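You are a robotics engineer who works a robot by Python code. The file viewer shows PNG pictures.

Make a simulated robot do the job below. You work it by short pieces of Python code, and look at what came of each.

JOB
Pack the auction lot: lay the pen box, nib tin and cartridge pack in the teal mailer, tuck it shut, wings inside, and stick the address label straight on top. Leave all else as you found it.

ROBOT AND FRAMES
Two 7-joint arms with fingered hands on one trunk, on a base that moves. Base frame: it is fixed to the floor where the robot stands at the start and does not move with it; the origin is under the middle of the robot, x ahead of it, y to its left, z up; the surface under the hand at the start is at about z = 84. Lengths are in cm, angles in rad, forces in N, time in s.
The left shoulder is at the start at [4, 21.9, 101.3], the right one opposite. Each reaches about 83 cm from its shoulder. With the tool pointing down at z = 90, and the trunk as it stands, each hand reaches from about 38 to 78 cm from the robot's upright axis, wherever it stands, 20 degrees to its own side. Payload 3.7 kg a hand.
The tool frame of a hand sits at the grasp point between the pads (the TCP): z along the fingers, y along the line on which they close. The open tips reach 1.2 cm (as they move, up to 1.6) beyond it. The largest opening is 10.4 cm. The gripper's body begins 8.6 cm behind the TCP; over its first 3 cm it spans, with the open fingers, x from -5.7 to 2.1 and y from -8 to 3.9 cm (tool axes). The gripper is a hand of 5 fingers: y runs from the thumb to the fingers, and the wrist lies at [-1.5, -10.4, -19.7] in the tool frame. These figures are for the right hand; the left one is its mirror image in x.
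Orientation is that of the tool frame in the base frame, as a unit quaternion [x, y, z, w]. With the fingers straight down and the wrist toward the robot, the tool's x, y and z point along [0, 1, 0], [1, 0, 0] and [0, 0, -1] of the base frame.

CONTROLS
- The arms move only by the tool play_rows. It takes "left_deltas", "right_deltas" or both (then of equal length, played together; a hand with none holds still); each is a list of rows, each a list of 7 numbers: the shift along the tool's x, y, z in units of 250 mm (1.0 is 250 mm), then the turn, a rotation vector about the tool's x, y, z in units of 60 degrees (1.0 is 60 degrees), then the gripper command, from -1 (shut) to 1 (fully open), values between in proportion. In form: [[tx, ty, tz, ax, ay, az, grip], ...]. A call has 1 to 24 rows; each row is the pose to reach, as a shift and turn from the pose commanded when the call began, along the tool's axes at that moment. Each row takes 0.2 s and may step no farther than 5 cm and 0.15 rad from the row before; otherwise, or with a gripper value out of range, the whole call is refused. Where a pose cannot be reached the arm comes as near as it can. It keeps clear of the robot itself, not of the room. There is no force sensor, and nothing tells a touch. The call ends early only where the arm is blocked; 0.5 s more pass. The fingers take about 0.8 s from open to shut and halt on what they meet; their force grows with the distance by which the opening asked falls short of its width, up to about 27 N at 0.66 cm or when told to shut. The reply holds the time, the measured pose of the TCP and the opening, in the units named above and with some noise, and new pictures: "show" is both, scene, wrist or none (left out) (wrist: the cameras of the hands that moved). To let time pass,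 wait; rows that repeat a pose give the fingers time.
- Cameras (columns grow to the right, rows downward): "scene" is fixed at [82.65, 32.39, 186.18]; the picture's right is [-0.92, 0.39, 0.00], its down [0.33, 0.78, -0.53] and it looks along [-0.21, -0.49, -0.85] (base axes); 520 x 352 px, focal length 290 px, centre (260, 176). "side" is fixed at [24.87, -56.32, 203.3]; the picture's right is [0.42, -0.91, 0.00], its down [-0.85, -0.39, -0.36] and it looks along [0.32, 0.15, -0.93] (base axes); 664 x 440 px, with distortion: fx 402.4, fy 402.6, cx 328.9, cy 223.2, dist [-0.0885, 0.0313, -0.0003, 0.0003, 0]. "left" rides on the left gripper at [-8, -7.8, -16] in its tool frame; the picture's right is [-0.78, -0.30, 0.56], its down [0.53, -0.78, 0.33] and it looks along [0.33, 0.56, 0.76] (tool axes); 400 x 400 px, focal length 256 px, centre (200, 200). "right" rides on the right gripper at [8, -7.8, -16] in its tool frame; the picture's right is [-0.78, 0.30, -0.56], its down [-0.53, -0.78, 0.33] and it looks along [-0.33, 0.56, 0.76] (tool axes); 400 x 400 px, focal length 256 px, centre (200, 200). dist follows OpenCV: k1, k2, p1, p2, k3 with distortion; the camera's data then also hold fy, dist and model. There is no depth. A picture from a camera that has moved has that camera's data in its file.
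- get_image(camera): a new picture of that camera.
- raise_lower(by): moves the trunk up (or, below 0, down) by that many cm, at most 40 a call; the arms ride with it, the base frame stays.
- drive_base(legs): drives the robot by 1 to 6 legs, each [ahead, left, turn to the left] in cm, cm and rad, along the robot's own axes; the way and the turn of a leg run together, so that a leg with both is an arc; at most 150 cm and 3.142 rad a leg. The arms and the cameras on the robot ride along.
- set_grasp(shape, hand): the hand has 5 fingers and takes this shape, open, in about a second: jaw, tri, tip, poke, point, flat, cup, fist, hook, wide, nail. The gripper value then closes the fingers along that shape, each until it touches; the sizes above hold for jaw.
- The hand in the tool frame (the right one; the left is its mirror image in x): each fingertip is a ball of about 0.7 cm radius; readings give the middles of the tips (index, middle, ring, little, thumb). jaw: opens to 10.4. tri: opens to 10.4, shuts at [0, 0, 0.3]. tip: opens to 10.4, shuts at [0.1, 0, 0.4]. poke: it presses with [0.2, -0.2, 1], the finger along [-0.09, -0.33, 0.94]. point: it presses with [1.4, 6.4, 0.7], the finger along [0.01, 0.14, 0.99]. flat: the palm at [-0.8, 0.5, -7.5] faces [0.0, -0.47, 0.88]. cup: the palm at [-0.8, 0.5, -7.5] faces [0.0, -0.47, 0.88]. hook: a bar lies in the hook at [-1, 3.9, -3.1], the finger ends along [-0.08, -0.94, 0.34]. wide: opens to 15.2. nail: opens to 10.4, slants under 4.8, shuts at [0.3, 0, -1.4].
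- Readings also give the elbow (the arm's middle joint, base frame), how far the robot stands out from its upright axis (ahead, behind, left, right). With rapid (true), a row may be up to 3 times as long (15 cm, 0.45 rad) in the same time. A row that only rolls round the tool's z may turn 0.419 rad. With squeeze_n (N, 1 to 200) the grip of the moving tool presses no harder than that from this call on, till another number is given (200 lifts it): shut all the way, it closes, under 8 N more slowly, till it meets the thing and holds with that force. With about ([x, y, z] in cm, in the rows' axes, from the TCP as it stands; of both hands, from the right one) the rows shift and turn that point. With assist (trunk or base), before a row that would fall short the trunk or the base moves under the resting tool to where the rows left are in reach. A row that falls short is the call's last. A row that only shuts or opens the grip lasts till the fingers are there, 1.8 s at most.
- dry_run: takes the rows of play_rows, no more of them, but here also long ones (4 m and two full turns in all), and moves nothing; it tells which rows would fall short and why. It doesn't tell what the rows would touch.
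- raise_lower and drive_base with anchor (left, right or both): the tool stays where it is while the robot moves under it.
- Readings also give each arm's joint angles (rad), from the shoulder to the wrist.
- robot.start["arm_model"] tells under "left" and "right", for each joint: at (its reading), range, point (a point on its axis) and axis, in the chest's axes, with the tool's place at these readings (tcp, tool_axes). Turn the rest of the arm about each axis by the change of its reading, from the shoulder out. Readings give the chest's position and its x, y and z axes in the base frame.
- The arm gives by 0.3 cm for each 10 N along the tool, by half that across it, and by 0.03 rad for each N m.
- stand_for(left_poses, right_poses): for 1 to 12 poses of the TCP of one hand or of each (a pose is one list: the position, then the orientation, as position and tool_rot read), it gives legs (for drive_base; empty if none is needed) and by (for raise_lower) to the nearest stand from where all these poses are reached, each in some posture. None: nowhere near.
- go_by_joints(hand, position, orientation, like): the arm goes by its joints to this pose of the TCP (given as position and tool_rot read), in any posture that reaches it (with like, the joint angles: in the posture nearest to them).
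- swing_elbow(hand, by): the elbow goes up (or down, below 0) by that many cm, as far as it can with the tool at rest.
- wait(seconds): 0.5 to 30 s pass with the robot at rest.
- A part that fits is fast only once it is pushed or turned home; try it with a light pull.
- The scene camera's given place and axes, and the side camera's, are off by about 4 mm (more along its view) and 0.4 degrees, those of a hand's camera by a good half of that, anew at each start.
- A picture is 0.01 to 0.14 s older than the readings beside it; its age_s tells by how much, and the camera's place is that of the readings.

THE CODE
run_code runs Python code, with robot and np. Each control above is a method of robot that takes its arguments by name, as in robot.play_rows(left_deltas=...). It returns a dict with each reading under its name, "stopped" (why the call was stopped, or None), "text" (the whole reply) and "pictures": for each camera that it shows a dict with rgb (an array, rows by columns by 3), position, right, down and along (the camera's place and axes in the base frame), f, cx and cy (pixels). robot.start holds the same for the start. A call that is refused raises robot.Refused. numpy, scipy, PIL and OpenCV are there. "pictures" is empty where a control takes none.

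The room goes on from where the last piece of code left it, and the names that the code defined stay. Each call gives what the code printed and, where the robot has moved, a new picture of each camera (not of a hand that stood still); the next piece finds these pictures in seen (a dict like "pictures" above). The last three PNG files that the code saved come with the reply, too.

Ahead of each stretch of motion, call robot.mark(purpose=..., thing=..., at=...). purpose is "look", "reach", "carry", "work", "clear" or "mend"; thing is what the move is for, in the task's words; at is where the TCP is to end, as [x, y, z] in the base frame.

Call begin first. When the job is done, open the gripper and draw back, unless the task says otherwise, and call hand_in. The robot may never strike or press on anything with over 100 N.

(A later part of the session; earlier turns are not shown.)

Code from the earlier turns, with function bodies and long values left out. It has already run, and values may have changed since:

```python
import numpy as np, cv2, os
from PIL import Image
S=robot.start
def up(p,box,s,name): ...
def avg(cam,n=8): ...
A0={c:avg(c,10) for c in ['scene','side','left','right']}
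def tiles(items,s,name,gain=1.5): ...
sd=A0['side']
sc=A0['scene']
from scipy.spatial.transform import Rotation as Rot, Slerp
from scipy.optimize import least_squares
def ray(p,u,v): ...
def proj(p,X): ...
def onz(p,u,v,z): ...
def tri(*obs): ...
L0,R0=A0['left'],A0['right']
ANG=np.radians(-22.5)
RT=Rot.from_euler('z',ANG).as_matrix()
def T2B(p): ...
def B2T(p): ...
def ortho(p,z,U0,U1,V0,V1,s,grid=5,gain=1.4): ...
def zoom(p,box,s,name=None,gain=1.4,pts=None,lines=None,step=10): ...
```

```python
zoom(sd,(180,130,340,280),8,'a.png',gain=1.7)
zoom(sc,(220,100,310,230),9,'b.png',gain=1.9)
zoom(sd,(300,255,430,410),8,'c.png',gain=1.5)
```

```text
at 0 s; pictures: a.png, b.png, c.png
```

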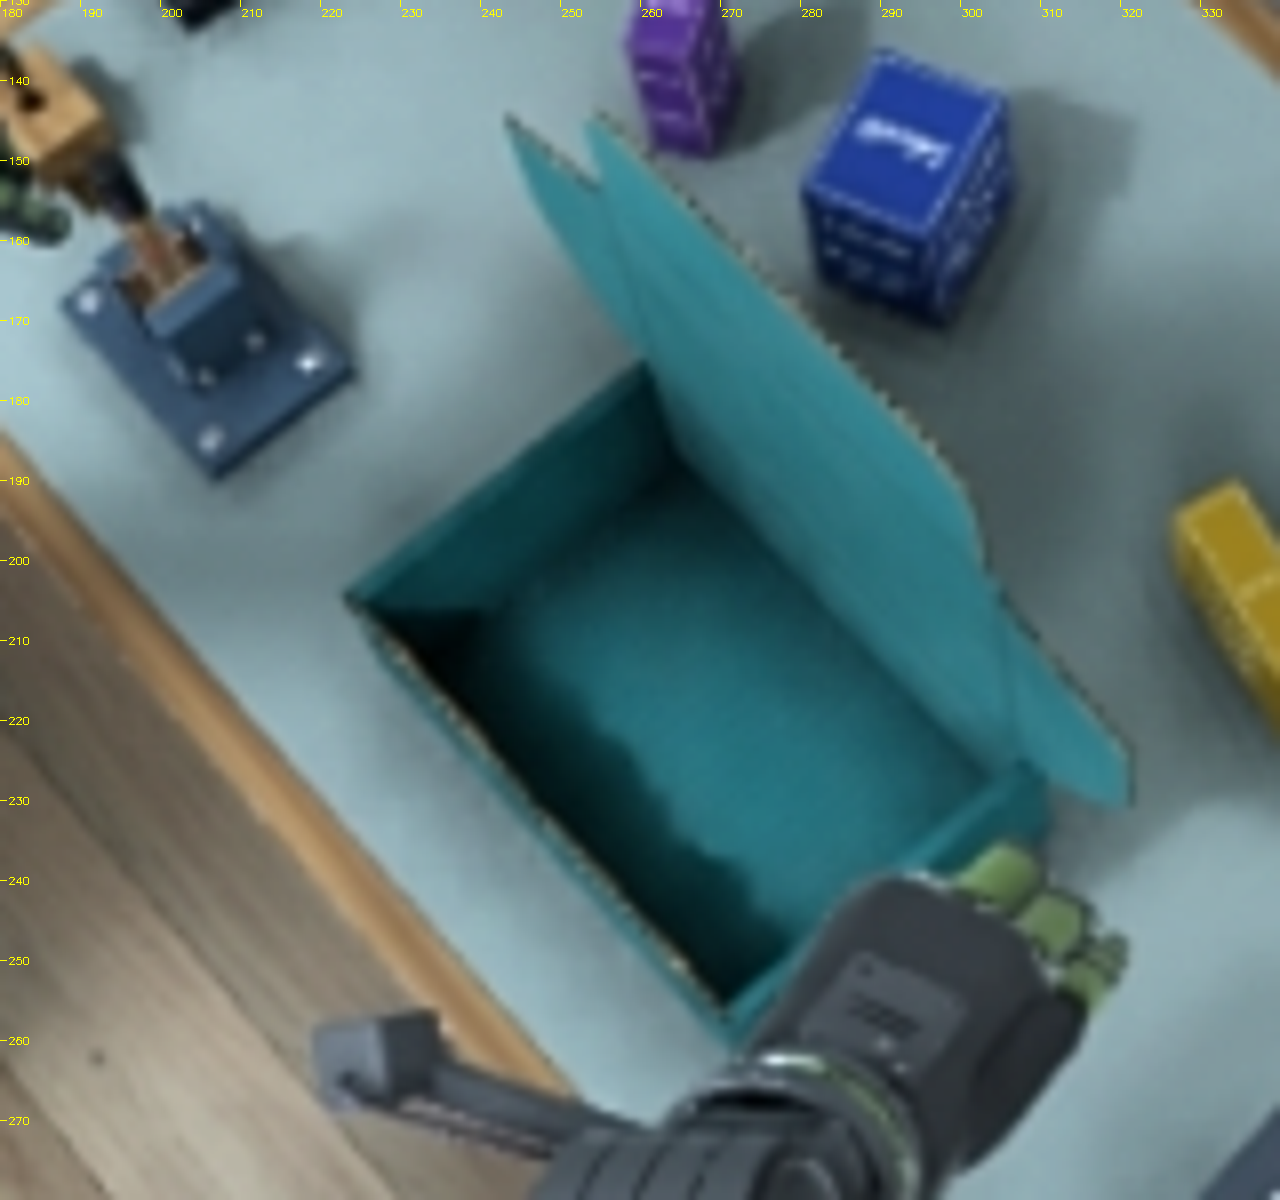

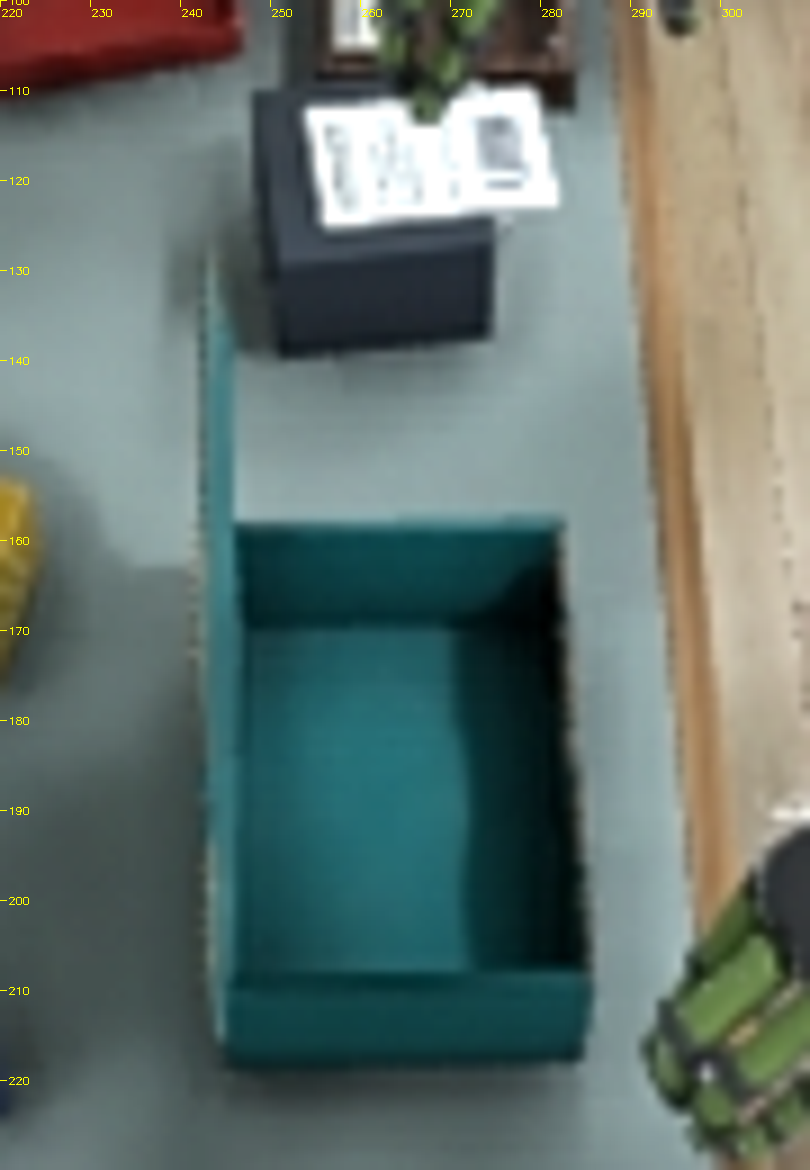

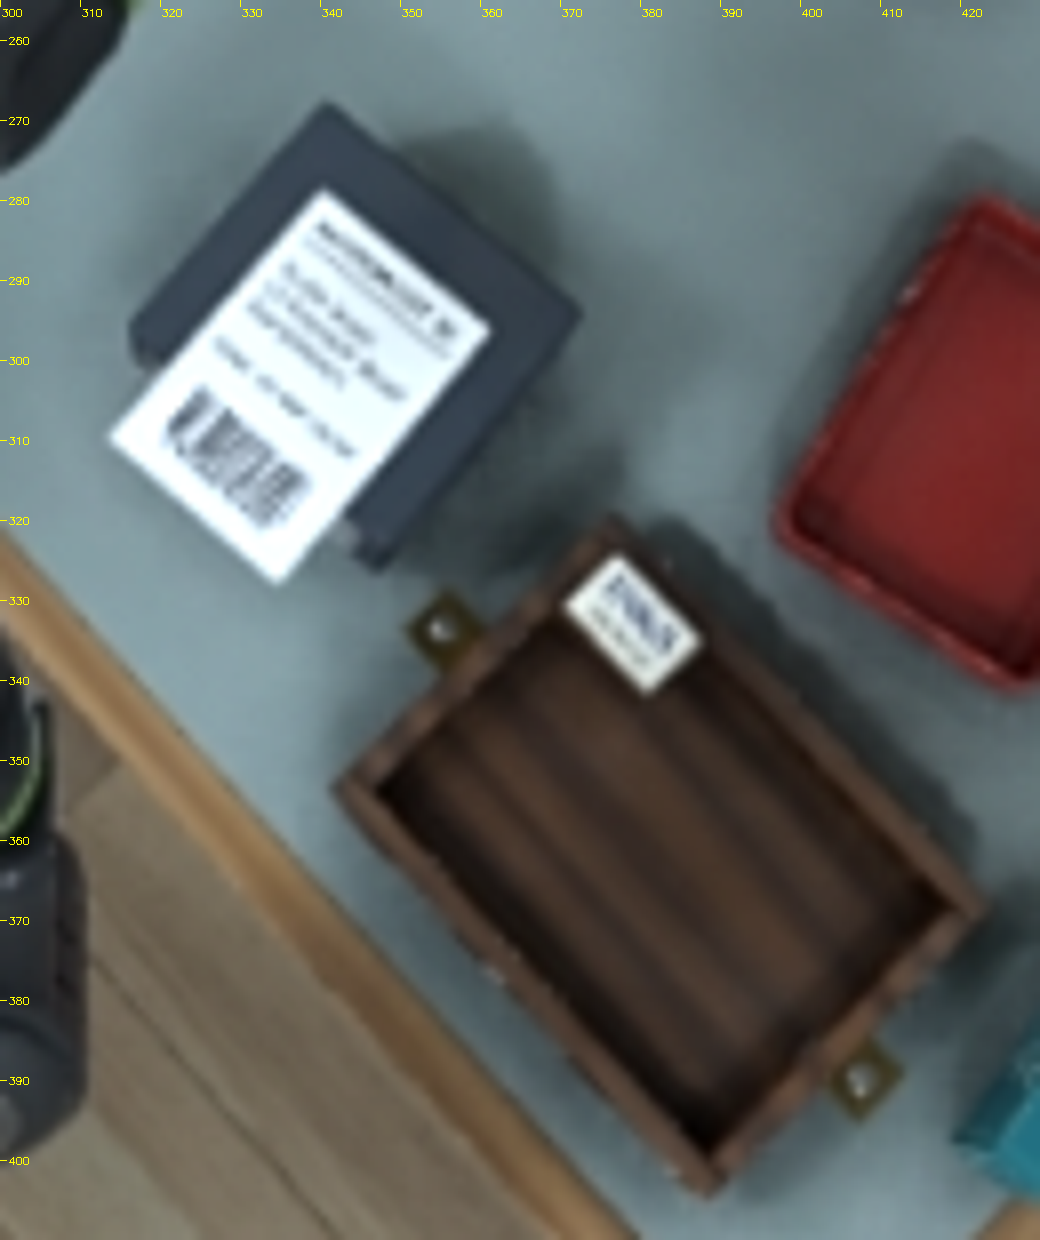

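```python
zoom(R0,(120,235,310,400),6.5,'a.png',gain=1.3)
zoom(sc,(190,235,315,335),10,'b.png',gain=1.7)
zoom(L0,(140,110,280,260),8,'c.png',gain=1.3)
```

```text
at 0 s; pictures: a.png, b.png, c.png
```

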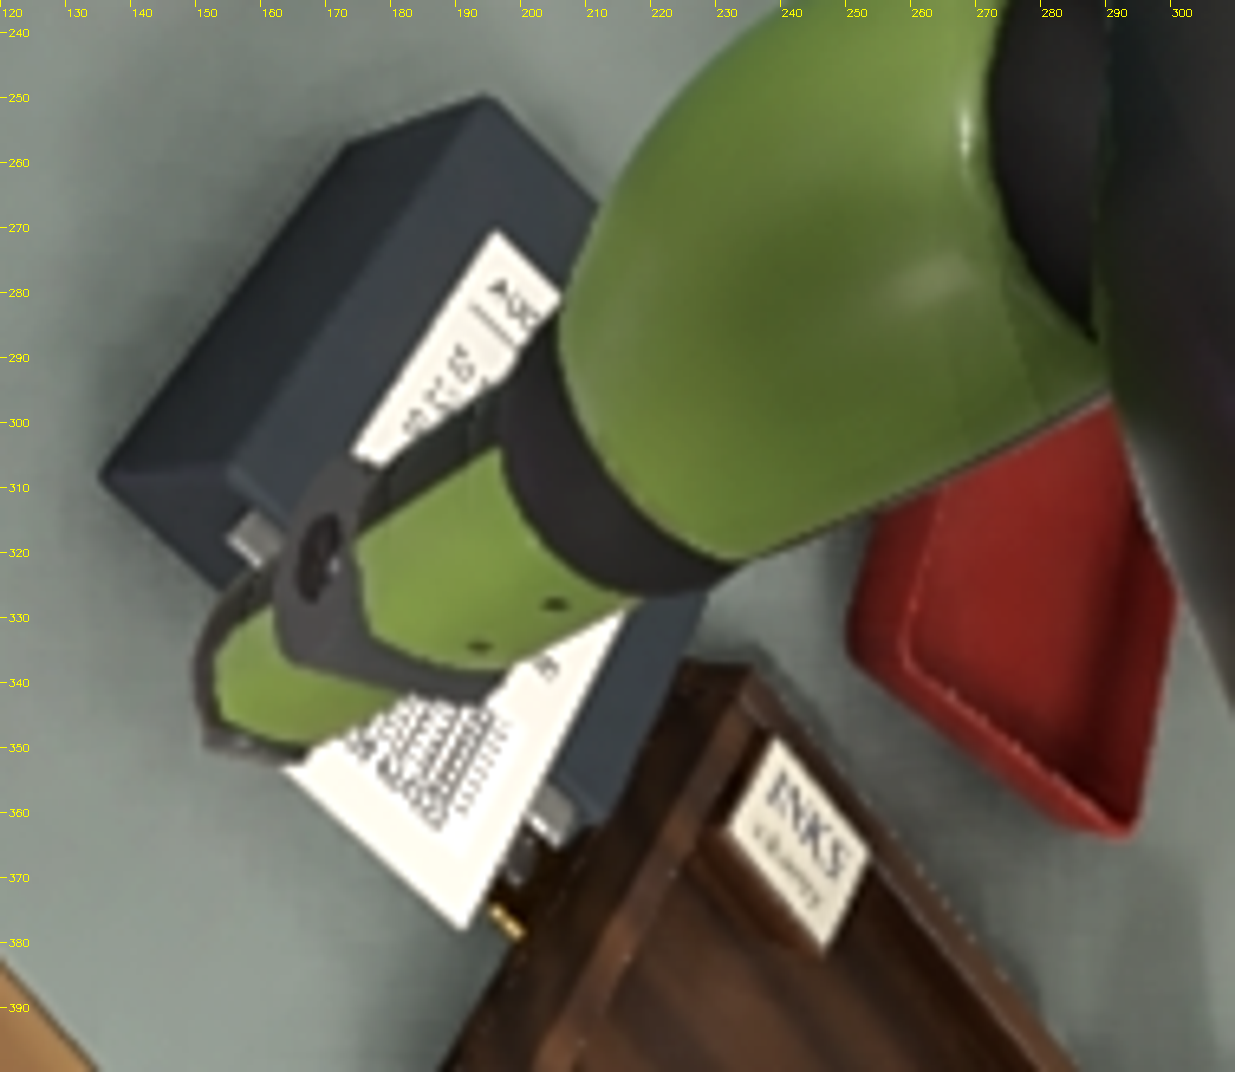

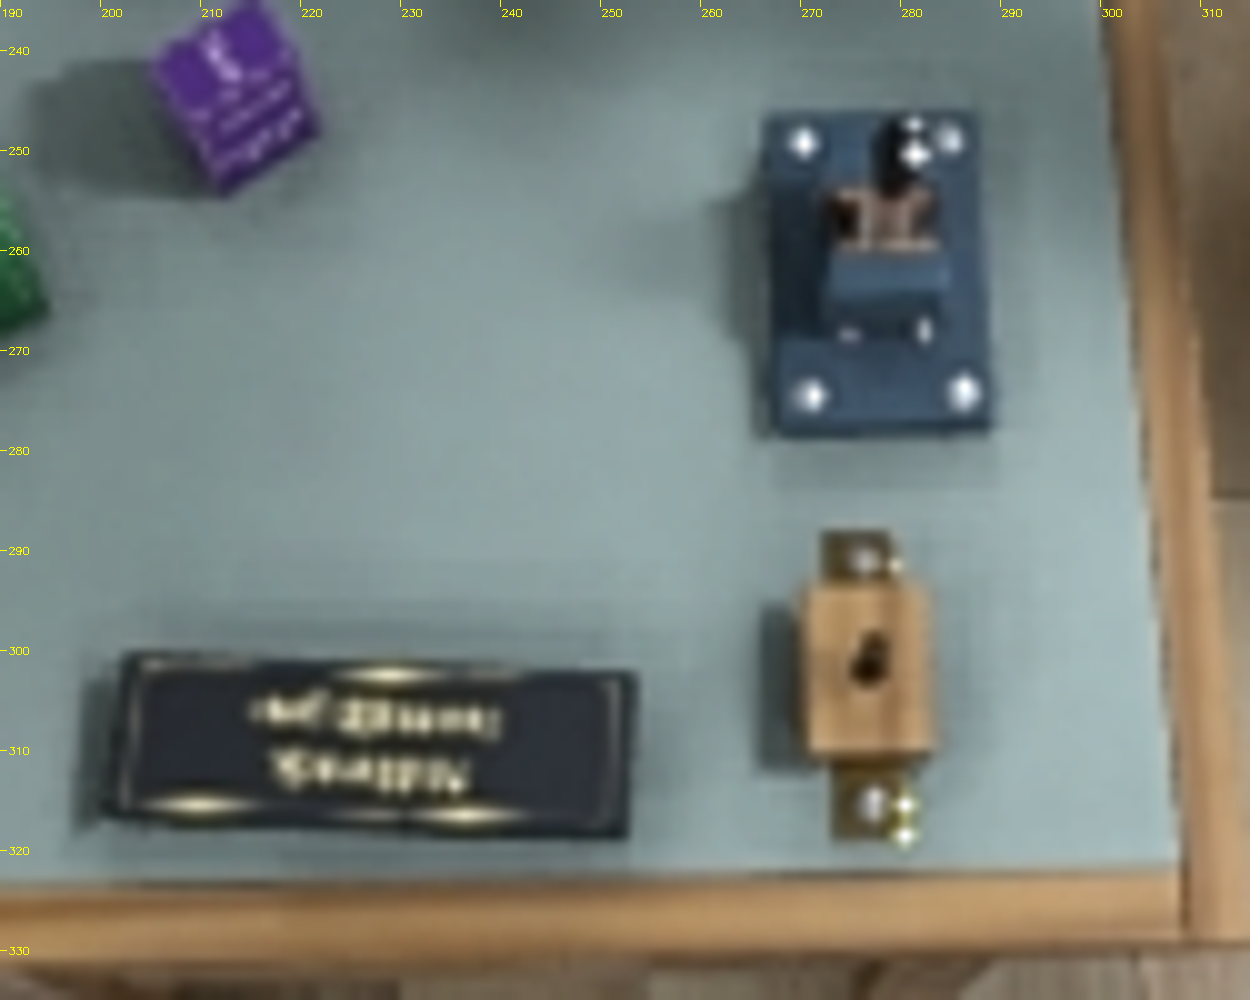

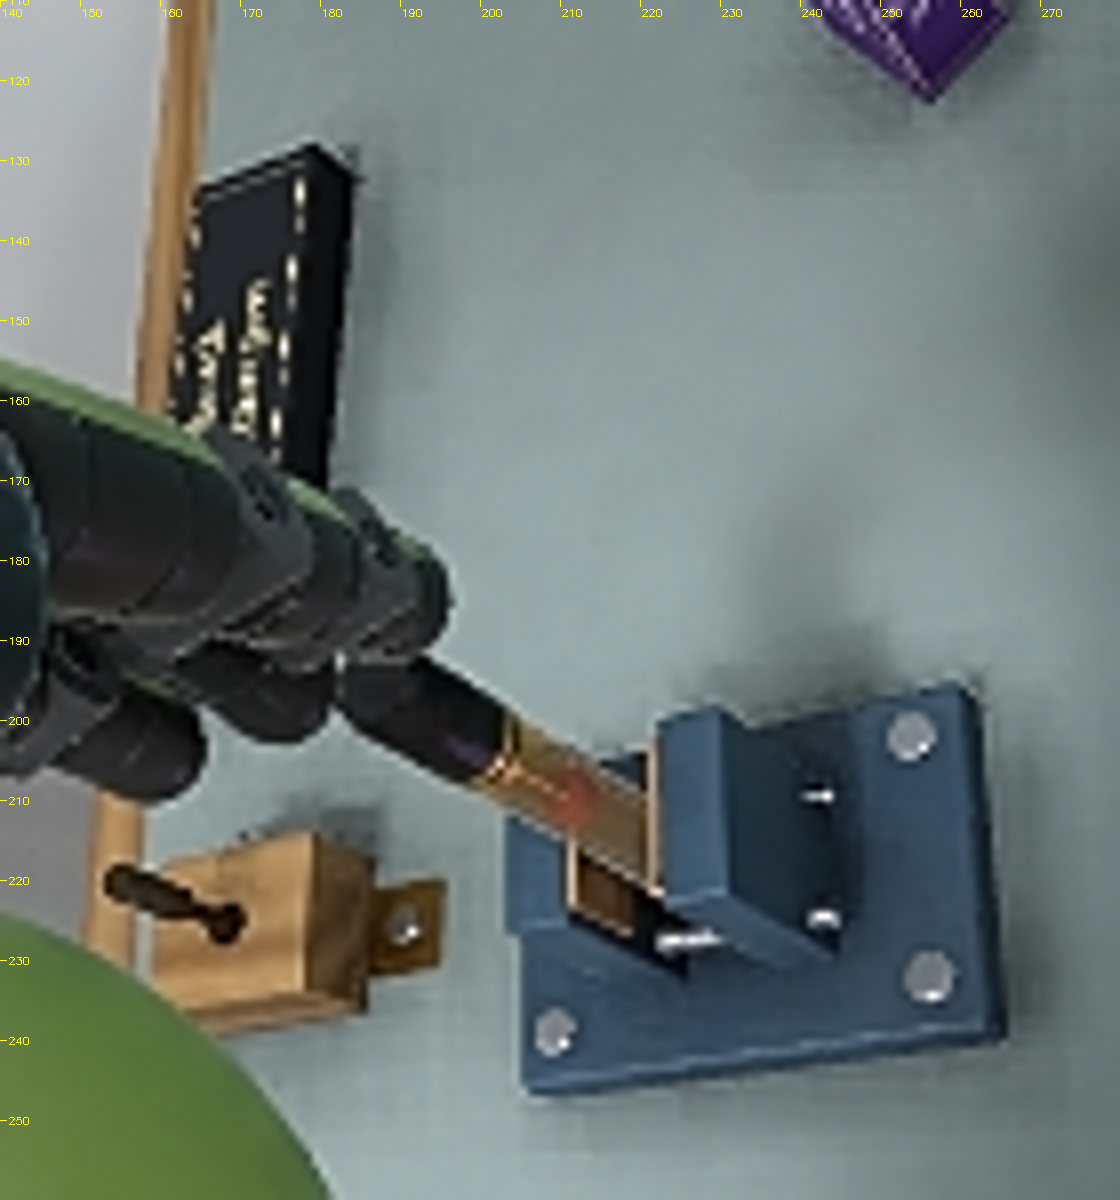

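```python
def Z(x0,y0,s): return lambda X,Y:(x0+X/s,y0+Y/s)
r1=Z(0,0,5); l1=Z(230,0,5); d1=Z(180,130,8); c1=Z(220,100,9); d2=Z(300,255,8); r2=Z(120,235,6.5); c2=Z(190,235,10); l2=Z(140,110,8); d3=Z(150,60,3); c3=Z(130,50,4)
OB={
'screwFR':{'left':l2(929,976),'scene':c2(951,139),'side':d1(209,440)},
'screwBR':{'left':l2(911,736),'scene':c2(804,142),'side':d1(309,362)},
'screwFL':{'left':l2(553,1031),'scene':c2(964,391),'side':d1(89,301)},
'screwBL':{'scene':c2(811,395),'side':d1(194,224)},
'blkscrew':{'left':l2(404,929),'scene':c2(865,559)},
'pen_BRtop':{'left':l2(314,143),'scene':c2(123,651),'side':(217+0,0)},
'FLtop':{'left':l1(548,1055),'scene':c1(591,980),'side':d1(345,597)},
'FLbot':{'left':l1(583,1138),'scene':c1(583,1060)},
'BLtop':{'left':l1(437,553),'right':r1(235,204),'side':d1(646,360),'scene':c1(226,985)},
'FRtop':{'right':r1(278,1088),'scene':c1(564,516),'side':d1(727,1022)},
'BRtop':{'right':r1(720,823),'scene':c1(233,518),'side':d1(1031,765)},
'wingL_up':{'left':l1(92,345),'side':d1(507,119)},
'wingR_up':{'right':r1(1022,793),'side':d1(1131,752)},
'wingR_lo':{'right':r1(922,878),'side':d1(1128,806)},
'lidR':{'right':r1(935,513),'side':d1(1000,590)},
'lab_BL':{'right':r2(496,229),'side':d2(324,188),'scene':c1(324,227)},
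'lab_BR':{'side':d2(491,329),'scene':c1(304,105)},
'lab_FL':{'side':d2(107,437),'scene':c1(560,206)},
'lab_FR':{'right':r2(464,931),'side':d2(276,586),'scene':c1(538,88)},
'disp_BLtop':{'right':r2(487,94),'side':d2(327,99),'scene':c1(275,265)},
'disp_BRtop':{'side':d2(584,313),'scene':c1(252,91)},
'disp_FLbot':{'right':r2(98,476),'scene':c1(491,338)},
'disp_BLbot':{'right':r2(349,145),'scene':c1(278,357)},
'ink1':{'right':r2(776,736),'side':d2(618,554)},
'ink2':{'right':r2(871,853),'side':d2(703,639)},
'ink3':{'right':r2(824,953),'side':d2(648,694)},
'ink4':{'right':r2(725,824),'side':d2(564,605)},
'tabFL':{'scene':c3(45,1127),'side':d3(353,26)},
'tabFR':{'scene':c3(229,103),'side':d3(1126,736)},
}
OB['pen_BRtop'].pop('side')
cams=['scene','side','left','right']
def adj(p,x):
    d=dict(p); R=Rot.from_rotvec(x[3:]).as_matrix(); d['position']=p['position']+x[:3]
    for k in ['right','down','along']: d[k]=R@p[k]
    return d
names=list(OB)
X0=np.array([tri(*[(A0[c],*uv) for c,uv in OB[n].items()])[0] for n in names])
def res(x):
    C={c:adj(A0[c],x[6*i:6*i+6]) for i,c in enumerate(cams)}; X=x[24:].reshape(-1,3); r=[]
    for n,Xn in zip(names,X):
        for c,uv in OB[n].items(): r+=list((proj(C[c],Xn)-uv)/.4)
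    for i,c in enumerate(cams):
        k=1 if i<2 else .55
        r+=list(x[6*i:6*i+3]/(.35*k))+list(x[6*i+3:6*i+6]/(np.radians(.35)*k))
    return np.array(r)
sol=least_squares(res,np.r_[np.zeros(24),X0.ravel()],loss='soft_l1')
CX={c:sol.x[6*i:6*i+6] for i,c in enumerate(cams)}
for c in cams: print(c,CX[c][:3],np.degrees(CX[c][3:]))
C0={c:adj(A0[c],CX[c]) for c in cams}
PT={}
for n,Xn in zip(names,sol.x[24:].reshape(-1,3)):
    PT[n]=B2T(Xn); print(n,B2T(Xn),[(c,np.round(proj(C0[c],Xn)-uv,1).tolist()) for c,uv in OB[n].items()])
```

```text
scene [-0.05 -0.19  0.07] [-0.21  0.1  -0.07]
side [0.09 0.12 0.25] [-0.03 -0.2   0.13]
left [-0.21  0.01  0.05] [ 0.    0.06 -0.2 ]
right [ 0.18  0.01 -0.19] [ 0.04 -0.05  0.09]
screwFR [54.77 27.9  85.63] [('left', [-0.1, 0.3]), ('scene', [-0.2, -0.2]), ('side', [0.3, -0.2])]
screwBR [59.97 27.95 85.65] [('left', [-0.1, 0.2]), ('scene', [-0.1, -0.3]), ('side', [0.3, -0.1])]
screwFL [54.76 36.71 85.67] [('left', [0.1, 0.0]), ('scene', [0.0, 0.0]), ('side', [-0.0, -0.2])]
screwBL [60.09 36.74 85.52] [('scene', [-0.4, -0.0]), ('side', [-0.3, 0.2])]
blkscrew [58.24 41.84 84.45] [('left', [0.0, -0.1]), ('scene', [0.1, 0.0])]
pen_BRtop [82.21 44.81 86.22] [('left', [0.1, -0.3]), ('scene', [0.4, 0.3])]
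FLtop [54.09 15.24 91.71] [('left', [-0.1, -0.0]), ('scene', [0.4, -0.0]), ('side', [0.2, 0.1])]
FLbot [54.04 15.33 84.22] [('left', [-0.0, 0.0]), ('scene', [-0.1, -0.1])]
BLtop [68.88 15.44 91.75] [('left', [0.1, -0.1]), ('right', [-0.1, 0.1]), ('side', [-0.2, -0.1]), ('scene', [-0.1, 0.3])]
FRtop [54.04 -7.64 91.82] [('right', [0.1, -0.2]), ('scene', [0.2, 0.1]), ('side', [0.0, 0.5])]
BRtop [68.84 -7.62 92.01] [('right', [-0.1, -0.0]), ('scene', [0.2, -0.1]), ('side', [0.3, -0.1])]
wingL_up [ 68.92  20.69 103.04] [('left', [-0.0, -0.0]), ('side', [0.0, 0.0])]
wingR_up [ 69.22 -12.79 102.83] [('right', [0.0, 0.1]), ('side', [-0.1, -0.3])]
wingR_lo [ 68.92 -12.89  98.06] [('right', [0.0, 0.0]), ('side', [-0.0, -0.0])]
lidR [ 69.06  -6.56 106.07] [('right', [0.0, 0.1]), ('side', [-0.2, -0.3])]
lab_BL [ 64.83 -25.51  91.47] [('right', [-0.1, -0.1]), ('side', [0.0, 0.2]), ('scene', [-0.1, -0.2])]
lab_BR [ 65.67 -33.14  91.87] [('side', [0.1, -0.1]), ('scene', [0.2, 0.0])]
lab_FL [ 53.31 -26.8   91.3 ] [('side', [-0.1, 0.0]), ('scene', [-0.1, -0.0])]
lab_FR [ 54.19 -34.47  91.68] [('right', [-0.1, 0.1]), ('side', [0.0, -0.2]), ('scene', [-0.4, -0.1])]
disp_BLtop [ 67.15 -23.19  91.2 ] [('right', [0.0, -0.1]), ('side', [0.0, 0.3]), ('scene', [0.1, 0.0])]
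disp_BRtop [ 68.53 -34.89  91.19] [('side', [-0.1, 0.1]), ('scene', [-0.2, -0.0])]
disp_FLbot [ 56.43 -24.49  84.15] [('right', [-0.0, 0.0]), ('scene', [-0.0, -0.0])]
disp_BLbot [ 67.11 -23.29  84.03] [('right', [0.1, -0.0]), ('scene', [0.2, 0.3])]
ink1 [ 64.15 -41.61  87.78] [('right', [-0.0, 0.0]), ('side', [0.0, -0.0])]
ink2 [ 64.17 -45.77  87.86] [('right', [0.1, -0.1]), ('side', [-0.1, 0.3])]
ink3 [ 61.44 -45.78  87.85] [('right', [0.1, -0.1]), ('side', [-0.1, 0.2])]
ink4 [ 61.57 -41.56  87.72] [('right', [-0.1, 0.1]), ('side', [0.1, -0.2])]
tabFL [101.04  53.31  83.78] [('scene', [-0.2, -0.1]), ('side', [-0.2, 0.2])]
tabFR [101.69 -68.46  83.64] [('scene', [0.2, 0.1]), ('side', [0.1, -0.1])]
at 0 s; pictures: none, as the robot has not moved
```

```python
def planeview(p,O,ex,ey,xr,yr,s,grid=1,gain=1.5,lab=2):
    xs=xr[0]+(np.arange(int((xr[1]-xr[0])*s))+.5)/s; ys=yr[1]-(np.arange(int((yr[1]-yr[0])*s))+.5)/s
    XX,YY=np.meshgrid(xs,ys); X=T2B(np.array(O,float)+XX[...,None]*np.array(ex,float)+YY[...,None]*np.array(ey,float))
    uv=proj(p,X).astype(np.float32)
    im=cv2.remap(np.clip(p['rgb']*gain,0,255).astype(np.uint8),uv[...,0]-.5,uv[...,1]-.5,cv2.INTER_CUBIC)
    if grid:
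        ov=im.copy()
        for y in np.arange(np.ceil(yr[0]/grid)*grid,yr[1],grid): cv2.line(ov,(0,int((yr[1]-y)*s)),(im.shape[1],int((yr[1]-y)*s)),(255,255,0),1)
        for x in np.arange(np.ceil(xr[0]/grid)*grid,xr[1],grid): cv2.line(ov,(int((x-xr[0])*s),0),(int((x-xr[0])*s),im.shape[0]),(255,255,0),1)
        im=cv2.addWeighted(im,.85,ov,.15,0)
        for y in np.arange(np.ceil(yr[0]/lab)*lab,yr[1],lab): cv2.putText(im,'%g'%y,(2,int((yr[1]-y)*s)-2),0,.4,(255,255,0),1)
        for x in np.arange(np.ceil(xr[0]/lab)*lab,xr[1],lab): cv2.putText(im,'%g'%x,(int((x-xr[0])*s)+2,12),0,.4,(255,255,0),1)
    return im
a=planeview(C0['right'],[68.85,3.85,91.8],[0,-1,0],[0,0,1],(-19,19),(-9,24),20)
b=planeview(C0['left'],[68.85,3.85,91.8],[0,-1,0],[0,0,1],(-19,19),(-9,24),20)
Image.fromarray(np.hstack([a,b])).save('a.png')
rows=[]
for (u,v,zs) in [(90.3,-7.7,[85.3,85.9]),(88,-62.5,[85.3,85.9])]:
    rows.append(np.hstack([ortho(C0[c],z,u-6,u+6,v-6,v+6,30,1) for z in zs for c in ['side','scene']]))
Image.fromarray(np.vstack(rows)).save('b.png')
Image.fromarray(np.hstack([ortho(C0[c],86.3,62,86,41,55,30,1,2) for c in ['side','scene','left']])).save('c.png')
```

```text
at 0 s; pictures: a.png, b.png, c.png
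```

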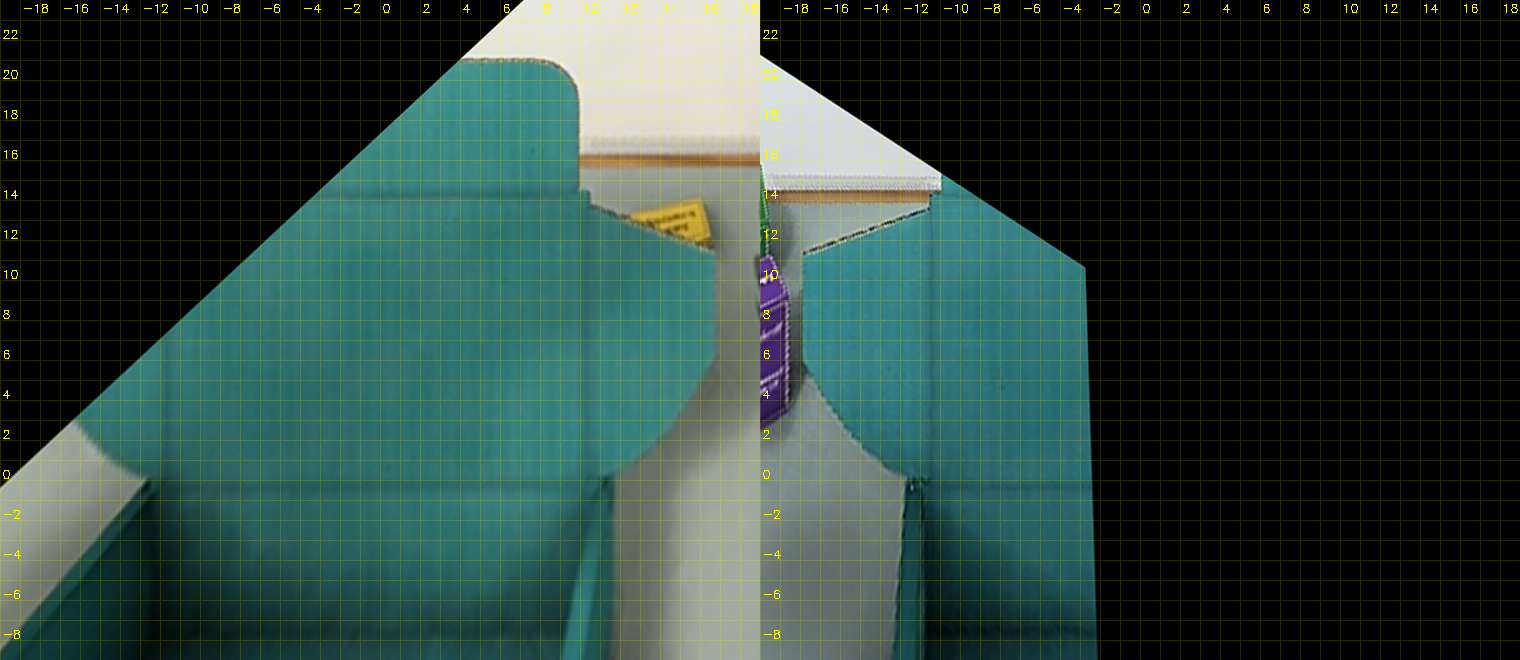

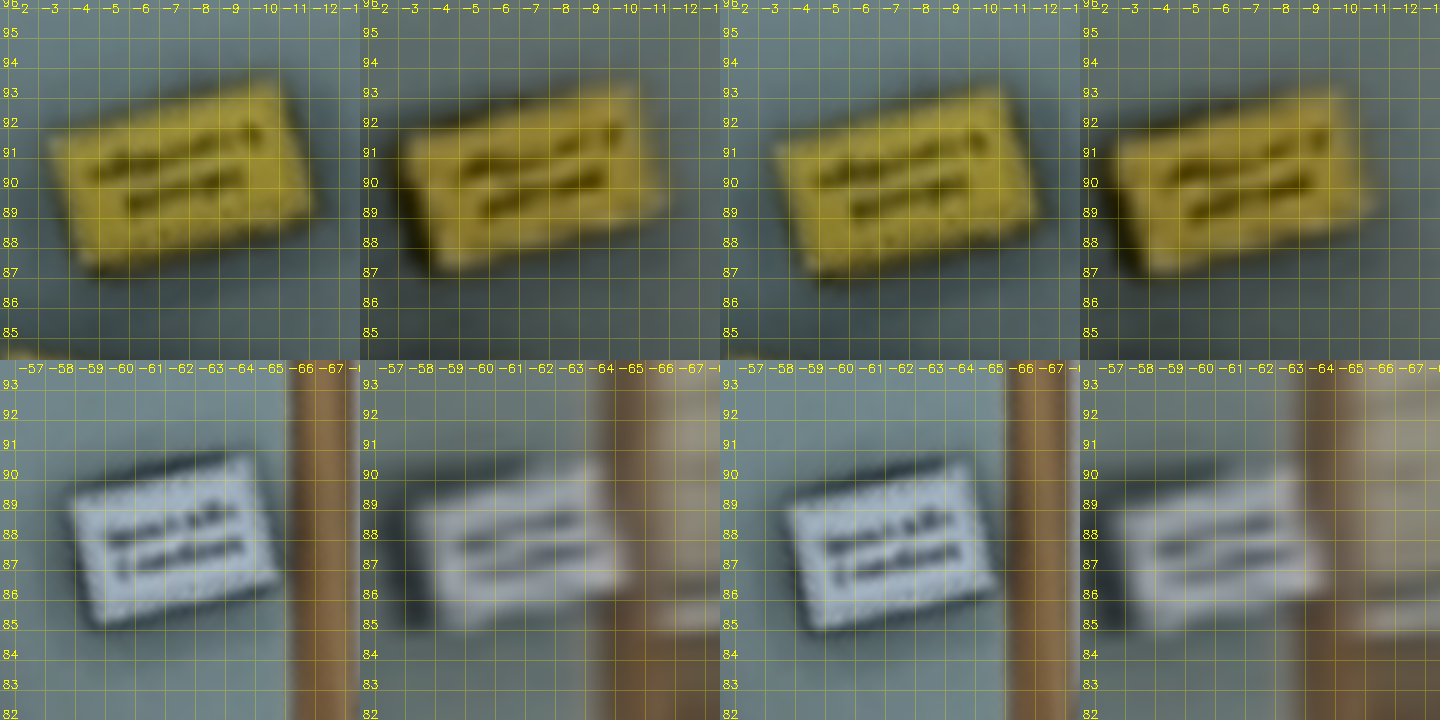

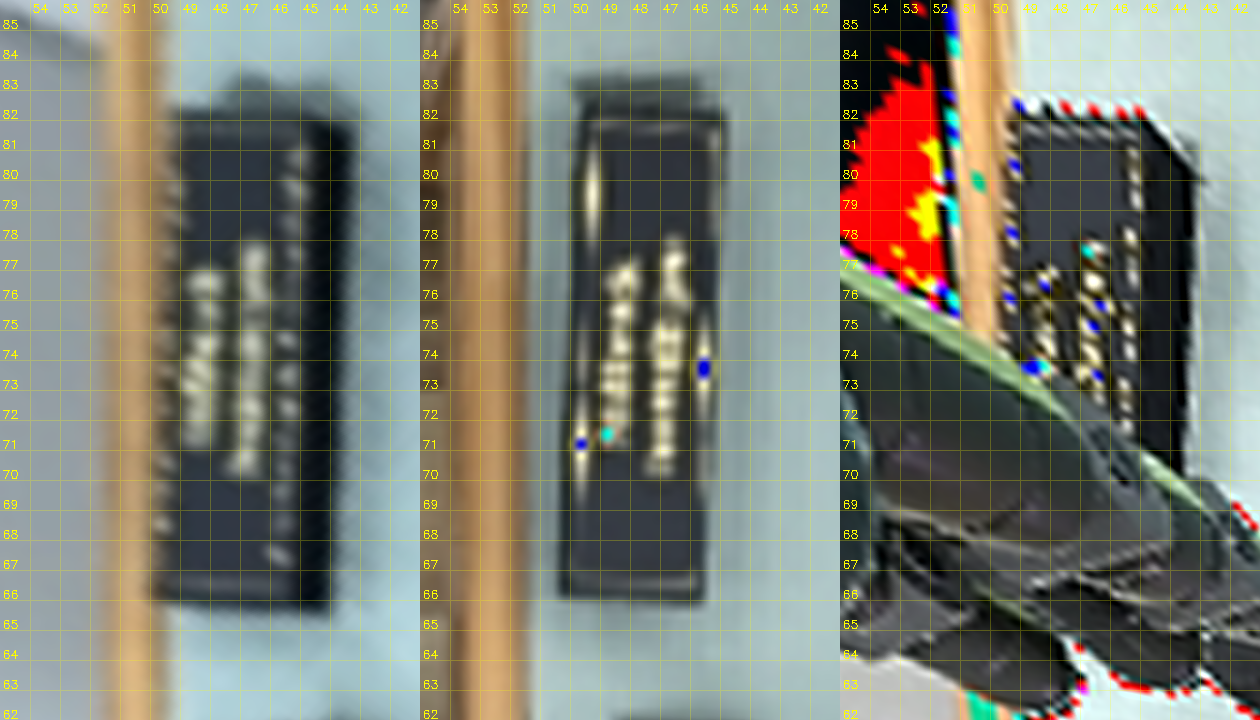

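```python
AM=S['arm_model']
def fk_chest(h,q):
    m=AM[h]; R=np.eye(3); t=np.zeros(3); pts=[];axs=[]
    for i in range(7):
        a=np.array(m['axis'][i]);a=a/np.linalg.norm(a); p=np.array(m['point'][i])
        pts.append(R@p+t); axs.append(R@a)
        Ri=Rot.from_rotvec(a*(q[i]-m['at'][i])).as_matrix()
        t=R@(p-Ri@p)+t; R=R@Ri
    Rt=Rot.from_matrix(np.array(m['tool_axes']).T).as_matrix()
    return R@np.array(m['tcp'])+t, R@Rt, np.array(pts), np.array(axs)
for h in ['left','right']:
    p,R,pts,axs=fk_chest(h,AM[h]['at']); print(np.linalg.norm(np.diff(pts,axis=0),axis=1), np.linalg.norm(pts[3]-pts[1]),np.linalg.norm(pts[5]-pts[3]))
    p,R,pts,axs=fk_chest(h,np.zeros(7)); print(h,'zero',p,'\n',pts,'\n',axs)
g=[robot.get_image(camera='right') for _ in range(6)]
print(g[0].keys(), g[0]['text'])
for x in g: print(x['pictures']['right']['position'],x['pictures']['right']['along'].round(4).tolist())
print(S['text'])
print(B2T(onz(C0['scene'],283,334,70)),B2T(onz(C0['scene'],283,334,40)),B2T(onz(C0['scene'],197,335,70)))
print('cab',B2T(tri((C0['scene'],1036/2.6,829/2.6),(C0['side'],31,131))[0]),B2T(onz(C0['side'],168,268,0)),B2T(onz(C0['scene'],890/2.6,880/2.6,0)))
print('pen tip',B2T(tri((C0['scene'],*c2(905,140)),(C0['left'],*l2(345,680)))[0]),'knock pin',B2T(tri((C0['scene'],*c2(872,645)),(C0['left'],*l2(112,878)))[0]))
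r=robot.dry_run(right_deltas=[[0,0,0.1,0,0,0,1]]); print(r)
```

```text
[ 6.85  9.52 22.29  9.59 19.91  5.5 ] 31.779844241279726 29.355864831409754
left zero [  0.44  20.45 -83.02] 
 [[  3.83  15.23   0.04]
 [  3.83  22.08   0.03]
 [  3.85  22.07  -9.49]
 [  5.88  22.03 -31.69]
 [  3.9   22.01 -41.06]
 [  3.94  21.98 -60.98]
 [  3.94  21.97 -66.48]] 
 [[ 0. -1.  0.]
 [ 1. -0.  0.]
 [-0.  0.  1.]
 [-0. -1.  0.]
 [-0.  0.  1.]
 [-0. -1.  0.]
 [-0.  0.  1.]]
[ 6.85  9.52 22.29  9.58 19.91  5.5 ] 31.782087722489223 29.347931784028667
right zero [  0.43 -20.39 -82.94] 
 [[  3.83 -14.89   0.09]
 [  3.83 -21.74   0.1 ]
 [  3.85 -21.76  -9.42]
 [  5.88 -21.8  -31.61]
 [  3.89 -21.82 -40.99]
 [  3.92 -21.85 -60.9 ]
 [  3.93 -21.86 -66.39]] 
 [[ 0. -1.  0.]
 [-1. -0. -0.]
 [ 0. -0. -1.]
 [-0. -1.  0.]
 [ 0. -0. -1.]
 [ 0. -1.  0.]
 [ 0. -0. -1.]]
dict_keys(['stopped', 'text', 'taken', 'pictures']) taken
[ 36.45 -29.86 125.77] [0.5563, -0.3335, -0.7612]
[ 36.45 -29.86 125.77] [0.5563, -0.3335, -0.7612]
[ 36.45 -29.86 125.77] [0.5563, -0.3335, -0.7612]
[ 36.45 -29.86 125.77] [0.5563, -0.3335, -0.7612]
[ 36.45 -29.86 125.77] [0.5563, -0.3335, -0.7612]
[ 36.45 -29.86 125.77] [0.5563, -0.3335, -0.7612]
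time: 0.0
left_position: [53.23, 3.35, 107.65]
left_tool_rot: [0.707, 0.707, 0.0, -0.001]
left_grip_width: 10.34
left_shape: jaw
left_fingertips: [[-0.55, 5.81, 0.3], [1.11, 5.87, 0.38], [2.75, 6.07, -0.05], [4.33, 5.72, -1.85], [0.03, -5.91, 0.16]]
left_joint angles: [1.726, 0.152, -0.855, 1.381, 0.908, -2.012, 0.894]
left_elbow: [34.95, 25.21, 107.63]
right_position: [44.27, -37.89, 109.68]
right_tool_rot: [0.707, 0.707, 0.0, -0.001]
right_grip_width: 10.36
right_shape: jaw
right_fingertips: [[0.6, 5.85, 0.34], [-1.07, 5.91, 0.35], [-2.81, 5.88, -0.07], [-4.35, 5.69, -1.92], [-0.08, -5.89, 0.21]]
right_joint angles: [1.686, 1.04, -0.665, 1.649, 1.319, -2.012, 0.431]
right_elbow: [20.86, -48.61, 104.95]
trunk travel left (down, up): [-25.0, 22.1]
robot x, y, heading: [-0.36, 0.24, -0.0]
stands out: [60.9, 41.9, 32.5, 56.3]
chest position: [0.21, -0.15, 101.23]
chest axes: [[1.0, 0.0, -0.0017], [0.0, 1.0, 0.0017], [0.0017, -0.0017, 1.0]]
[55.76 53.48 70.  ] [53.63 51.44 40.  ] [86.08 53.47 70.  ]
cab [ 29.66  54.32 115.44] [18.06 53.5   0.  ] [17.62 51.28  0.  ]
pen tip [57.31 32.48 99.05] knock pin [58.43 45.59 90.83]
{'stopped': None, 'text': 'every row is in reach\nright fingertips at the last pose, as now bent (base frame): [[49.9, -37.2, 107.0], [50.0, -38.9, 106.9], [50.0, -40.6, 107.3], [49.8, -42.1, 109.2], [38.2, -37.8, 107.1]]', 'every row is in reach': '', 'right fingertips at the last pose, as now bent (base frame)': [[49.9, -37.2, 107.0], [50.0, -38.9, 106.9], [50.0, -40.6, 107.3], [49.8, -42.1, 109.2], [38.2, -37.8, 107.1]], 'pictures': {}}
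at 0 s; pictures: scene, side
```

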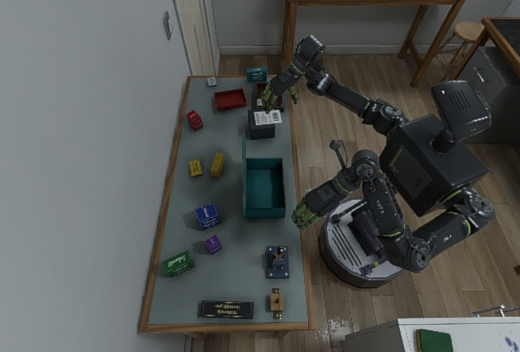

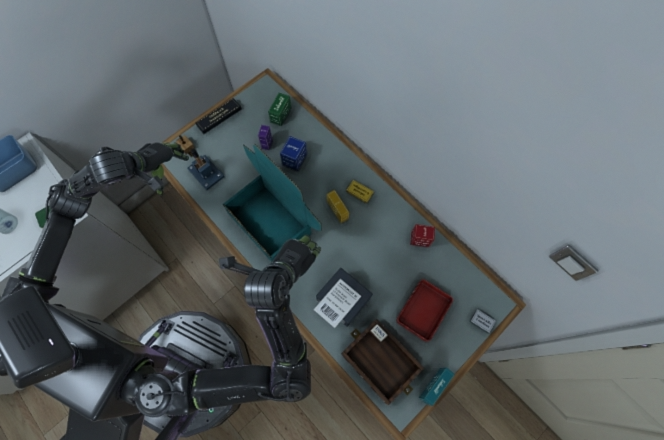

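```python
def frame(y,z):
    z=np.array(z,float);z/=np.linalg.norm(z); y=np.array(y,float); y=y-z*(y@z); y/=np.linalg.norm(y)
    return np.column_stack([np.cross(y,z),y,z])
def down(yawdeg):
    a=np.radians(yawdeg); return frame([np.cos(a),np.sin(a),0],[0,0,-1])
def ik(h,stand,p,R,q0,it=60):
    # stand=(U,V,headdeg,chestz) ; p,R in table frame
    Rc=Rot.from_euler('z',stand[2],degrees=True).as_matrix(); c=np.array([stand[0],stand[1],stand[3]])
    pc=Rc.T@(np.array(p)-c); Rl=Rc.T@R; q=np.array(q0,float); lo,hi=np.array(AM[h]['range']).T
    for _ in range(it):
        P,RR,pts,axs=fk_chest(h,q)
        e=np.r_[(pc-P)/30,Rot.from_matrix(Rl@RR.T).as_rotvec()]
        J=np.vstack([np.cross(axs,P-pts).T/30,axs.T])
        Jp=J.T@np.linalg.inv(J@J.T+1e-3*np.eye(6))
        g=-((q-(lo+hi)/2)/((hi-lo)/2))**7*0.08
        dq=Jp@e+(np.eye(7)-Jp@J)@g
        dq*=min(1,0.3/np.abs(dq).max()); q=np.clip(q+dq,lo,hi)
        if np.abs(dq).max()<2e-3: break
    P,RR,pts,axs=fk_chest(h,q)
    return q,np.linalg.norm(pc-P),np.degrees(Rot.from_matrix(Rl@RR.T).magnitude()),pts@Rc.T+c
def chk(h,stand,poses,q=None):
    q=AM[h]['at'] if q is None else q
    for n,p,R in poses:
        q,e,a,pts=ik(h,stand,p,R,q); print(h,n,q,'err %.1f %.1f'%(e,a),'elbow',pts[3].round(0),'wrist',pts[5].round(0),'ext %.1f'%np.linalg.norm(pts[5]-pts[1]))
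    return q
chk('left',(21,15,-5,118),[('above',[74,47.6,100],down(-92)),('pen',[74,47.6,85.7],down(-92)),('mid',[64,25,108],down(-45)),('box',[61.4,3.85,98],down(0)),('in',[61.4,3.85,86],down(0))])
chk('right',(22,-22,18,118),[('above',[88,-62.3,97],down(13)),('tin',[88,-62.3,85.3],down(13)),('box',[61.4,8,98],down(0)),('in',[61.4,8,87.8],down(0)),('over',[69,-15,109],down(8)),('above',[90.4,-7.6,100],down(15)),('pack',[90.4,-7.6,85.3],down(15))])
for z in (80,90,100): print(B2T(onz(C0['scene'],398,319,z)),B2T(onz(C0['side'],31,131,z)))
t=np.linspace(0,2*np.pi,60)
circ=lambda r,z:np.c_[r*np.cos(t),r*np.sin(t),np.full(60,z)]
a=zoom(C0['scene'],(300,180,430,300),5,lines=[circ(25,5),circ(25,25)]); b=zoom(C0['side'],(130,300,260,420),5,lines=[circ(25,5),circ(25,25)])
Image.fromarray(np.hstack([a,b])).save('a.png')
```

```text
left above [ 1.24  0.97 -0.91  1.14  1.88 -1.71 -1.33] err 0.0 0.0 elbow [ 47.  60. 113.] wrist [ 76.  58. 120.] ext 53.6
left pen [ 0.99  0.92 -0.96  1.03  1.86 -1.48 -1.55] err 0.0 0.0 elbow [ 47.  59. 108.] wrist [ 76.  58. 105.] ext 55.0
left mid [ 1.39  0.91 -0.99  2.15  1.4  -1.43  0.5 ] err 0.0 0.0 elbow [ 49.  59. 115.] wrist [ 58.  33. 128.] ext 32.6
left box [ 1.71  0.05 -1.71  1.87  1.06 -1.62  1.92] err 0.0 0.0 elbow [ 58.  33. 122.] wrist [ 51.   5. 118.] ext 39.6
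left in [ 1.5   0.01 -1.91  1.78  0.82 -1.51  2.02] err 0.0 0.0 elbow [ 58.  32. 115.] wrist [ 51.   5. 106.] ext 41.5
right above [ 0.93  1.35 -0.8   1.24  1.46 -1.02 -0.1 ] err 0.0 0.0 elbow [ 49. -68. 114.] wrist [ 78. -66. 117.] ext 52.0
right tin [ 0.73  1.27 -0.87  1.13  1.52 -0.74 -0.17] err 0.0 0.0 elbow [ 49. -67. 111.] wrist [ 78. -66. 105.] ext 53.6
right box [ 1.53 -0.28 -1.54  1.27  0.9  -1.77  1.79] err 0.0 0.0 elbow [ 58. -22. 117.] wrist [ 51.   6. 118.] ext 51.5
right in [ 1.37 -0.29 -1.7   1.21  0.8  -1.62  1.87] err 0.0 0.0 elbow [ 57. -22. 112.] wrist [ 51.   6. 108.] ext 52.5
right over [ 1.96  0.54 -1.66  1.97  1.28 -1.57  1.6 ] err 0.0 0.0 elbow [ 62. -47. 129.] wrist [ 59. -18. 129.] ext 37.0
right above [ 1.65  0.19 -1.69  0.89  1.21 -1.09  0.88] err 0.0 0.0 elbow [ 63. -36. 120.] wrist [ 81. -12. 120.] ext 56.8
right pack [ 1.37  0.13 -1.65  0.75  1.   -0.89  0.92] err 0.0 0.0 elbow [ 63. -34. 112.] wrist [ 81. -12. 105.] ext 58.2
[18.2  50.19 80.  ] [18.88 96.06 80.  ]
[22.51 51.24 90.  ] [20.96 84.86 90.  ]
[ 26.82  52.29 100.  ] [ 23.04  73.65 100.  ]
at 0 s; pictures: a.png
```

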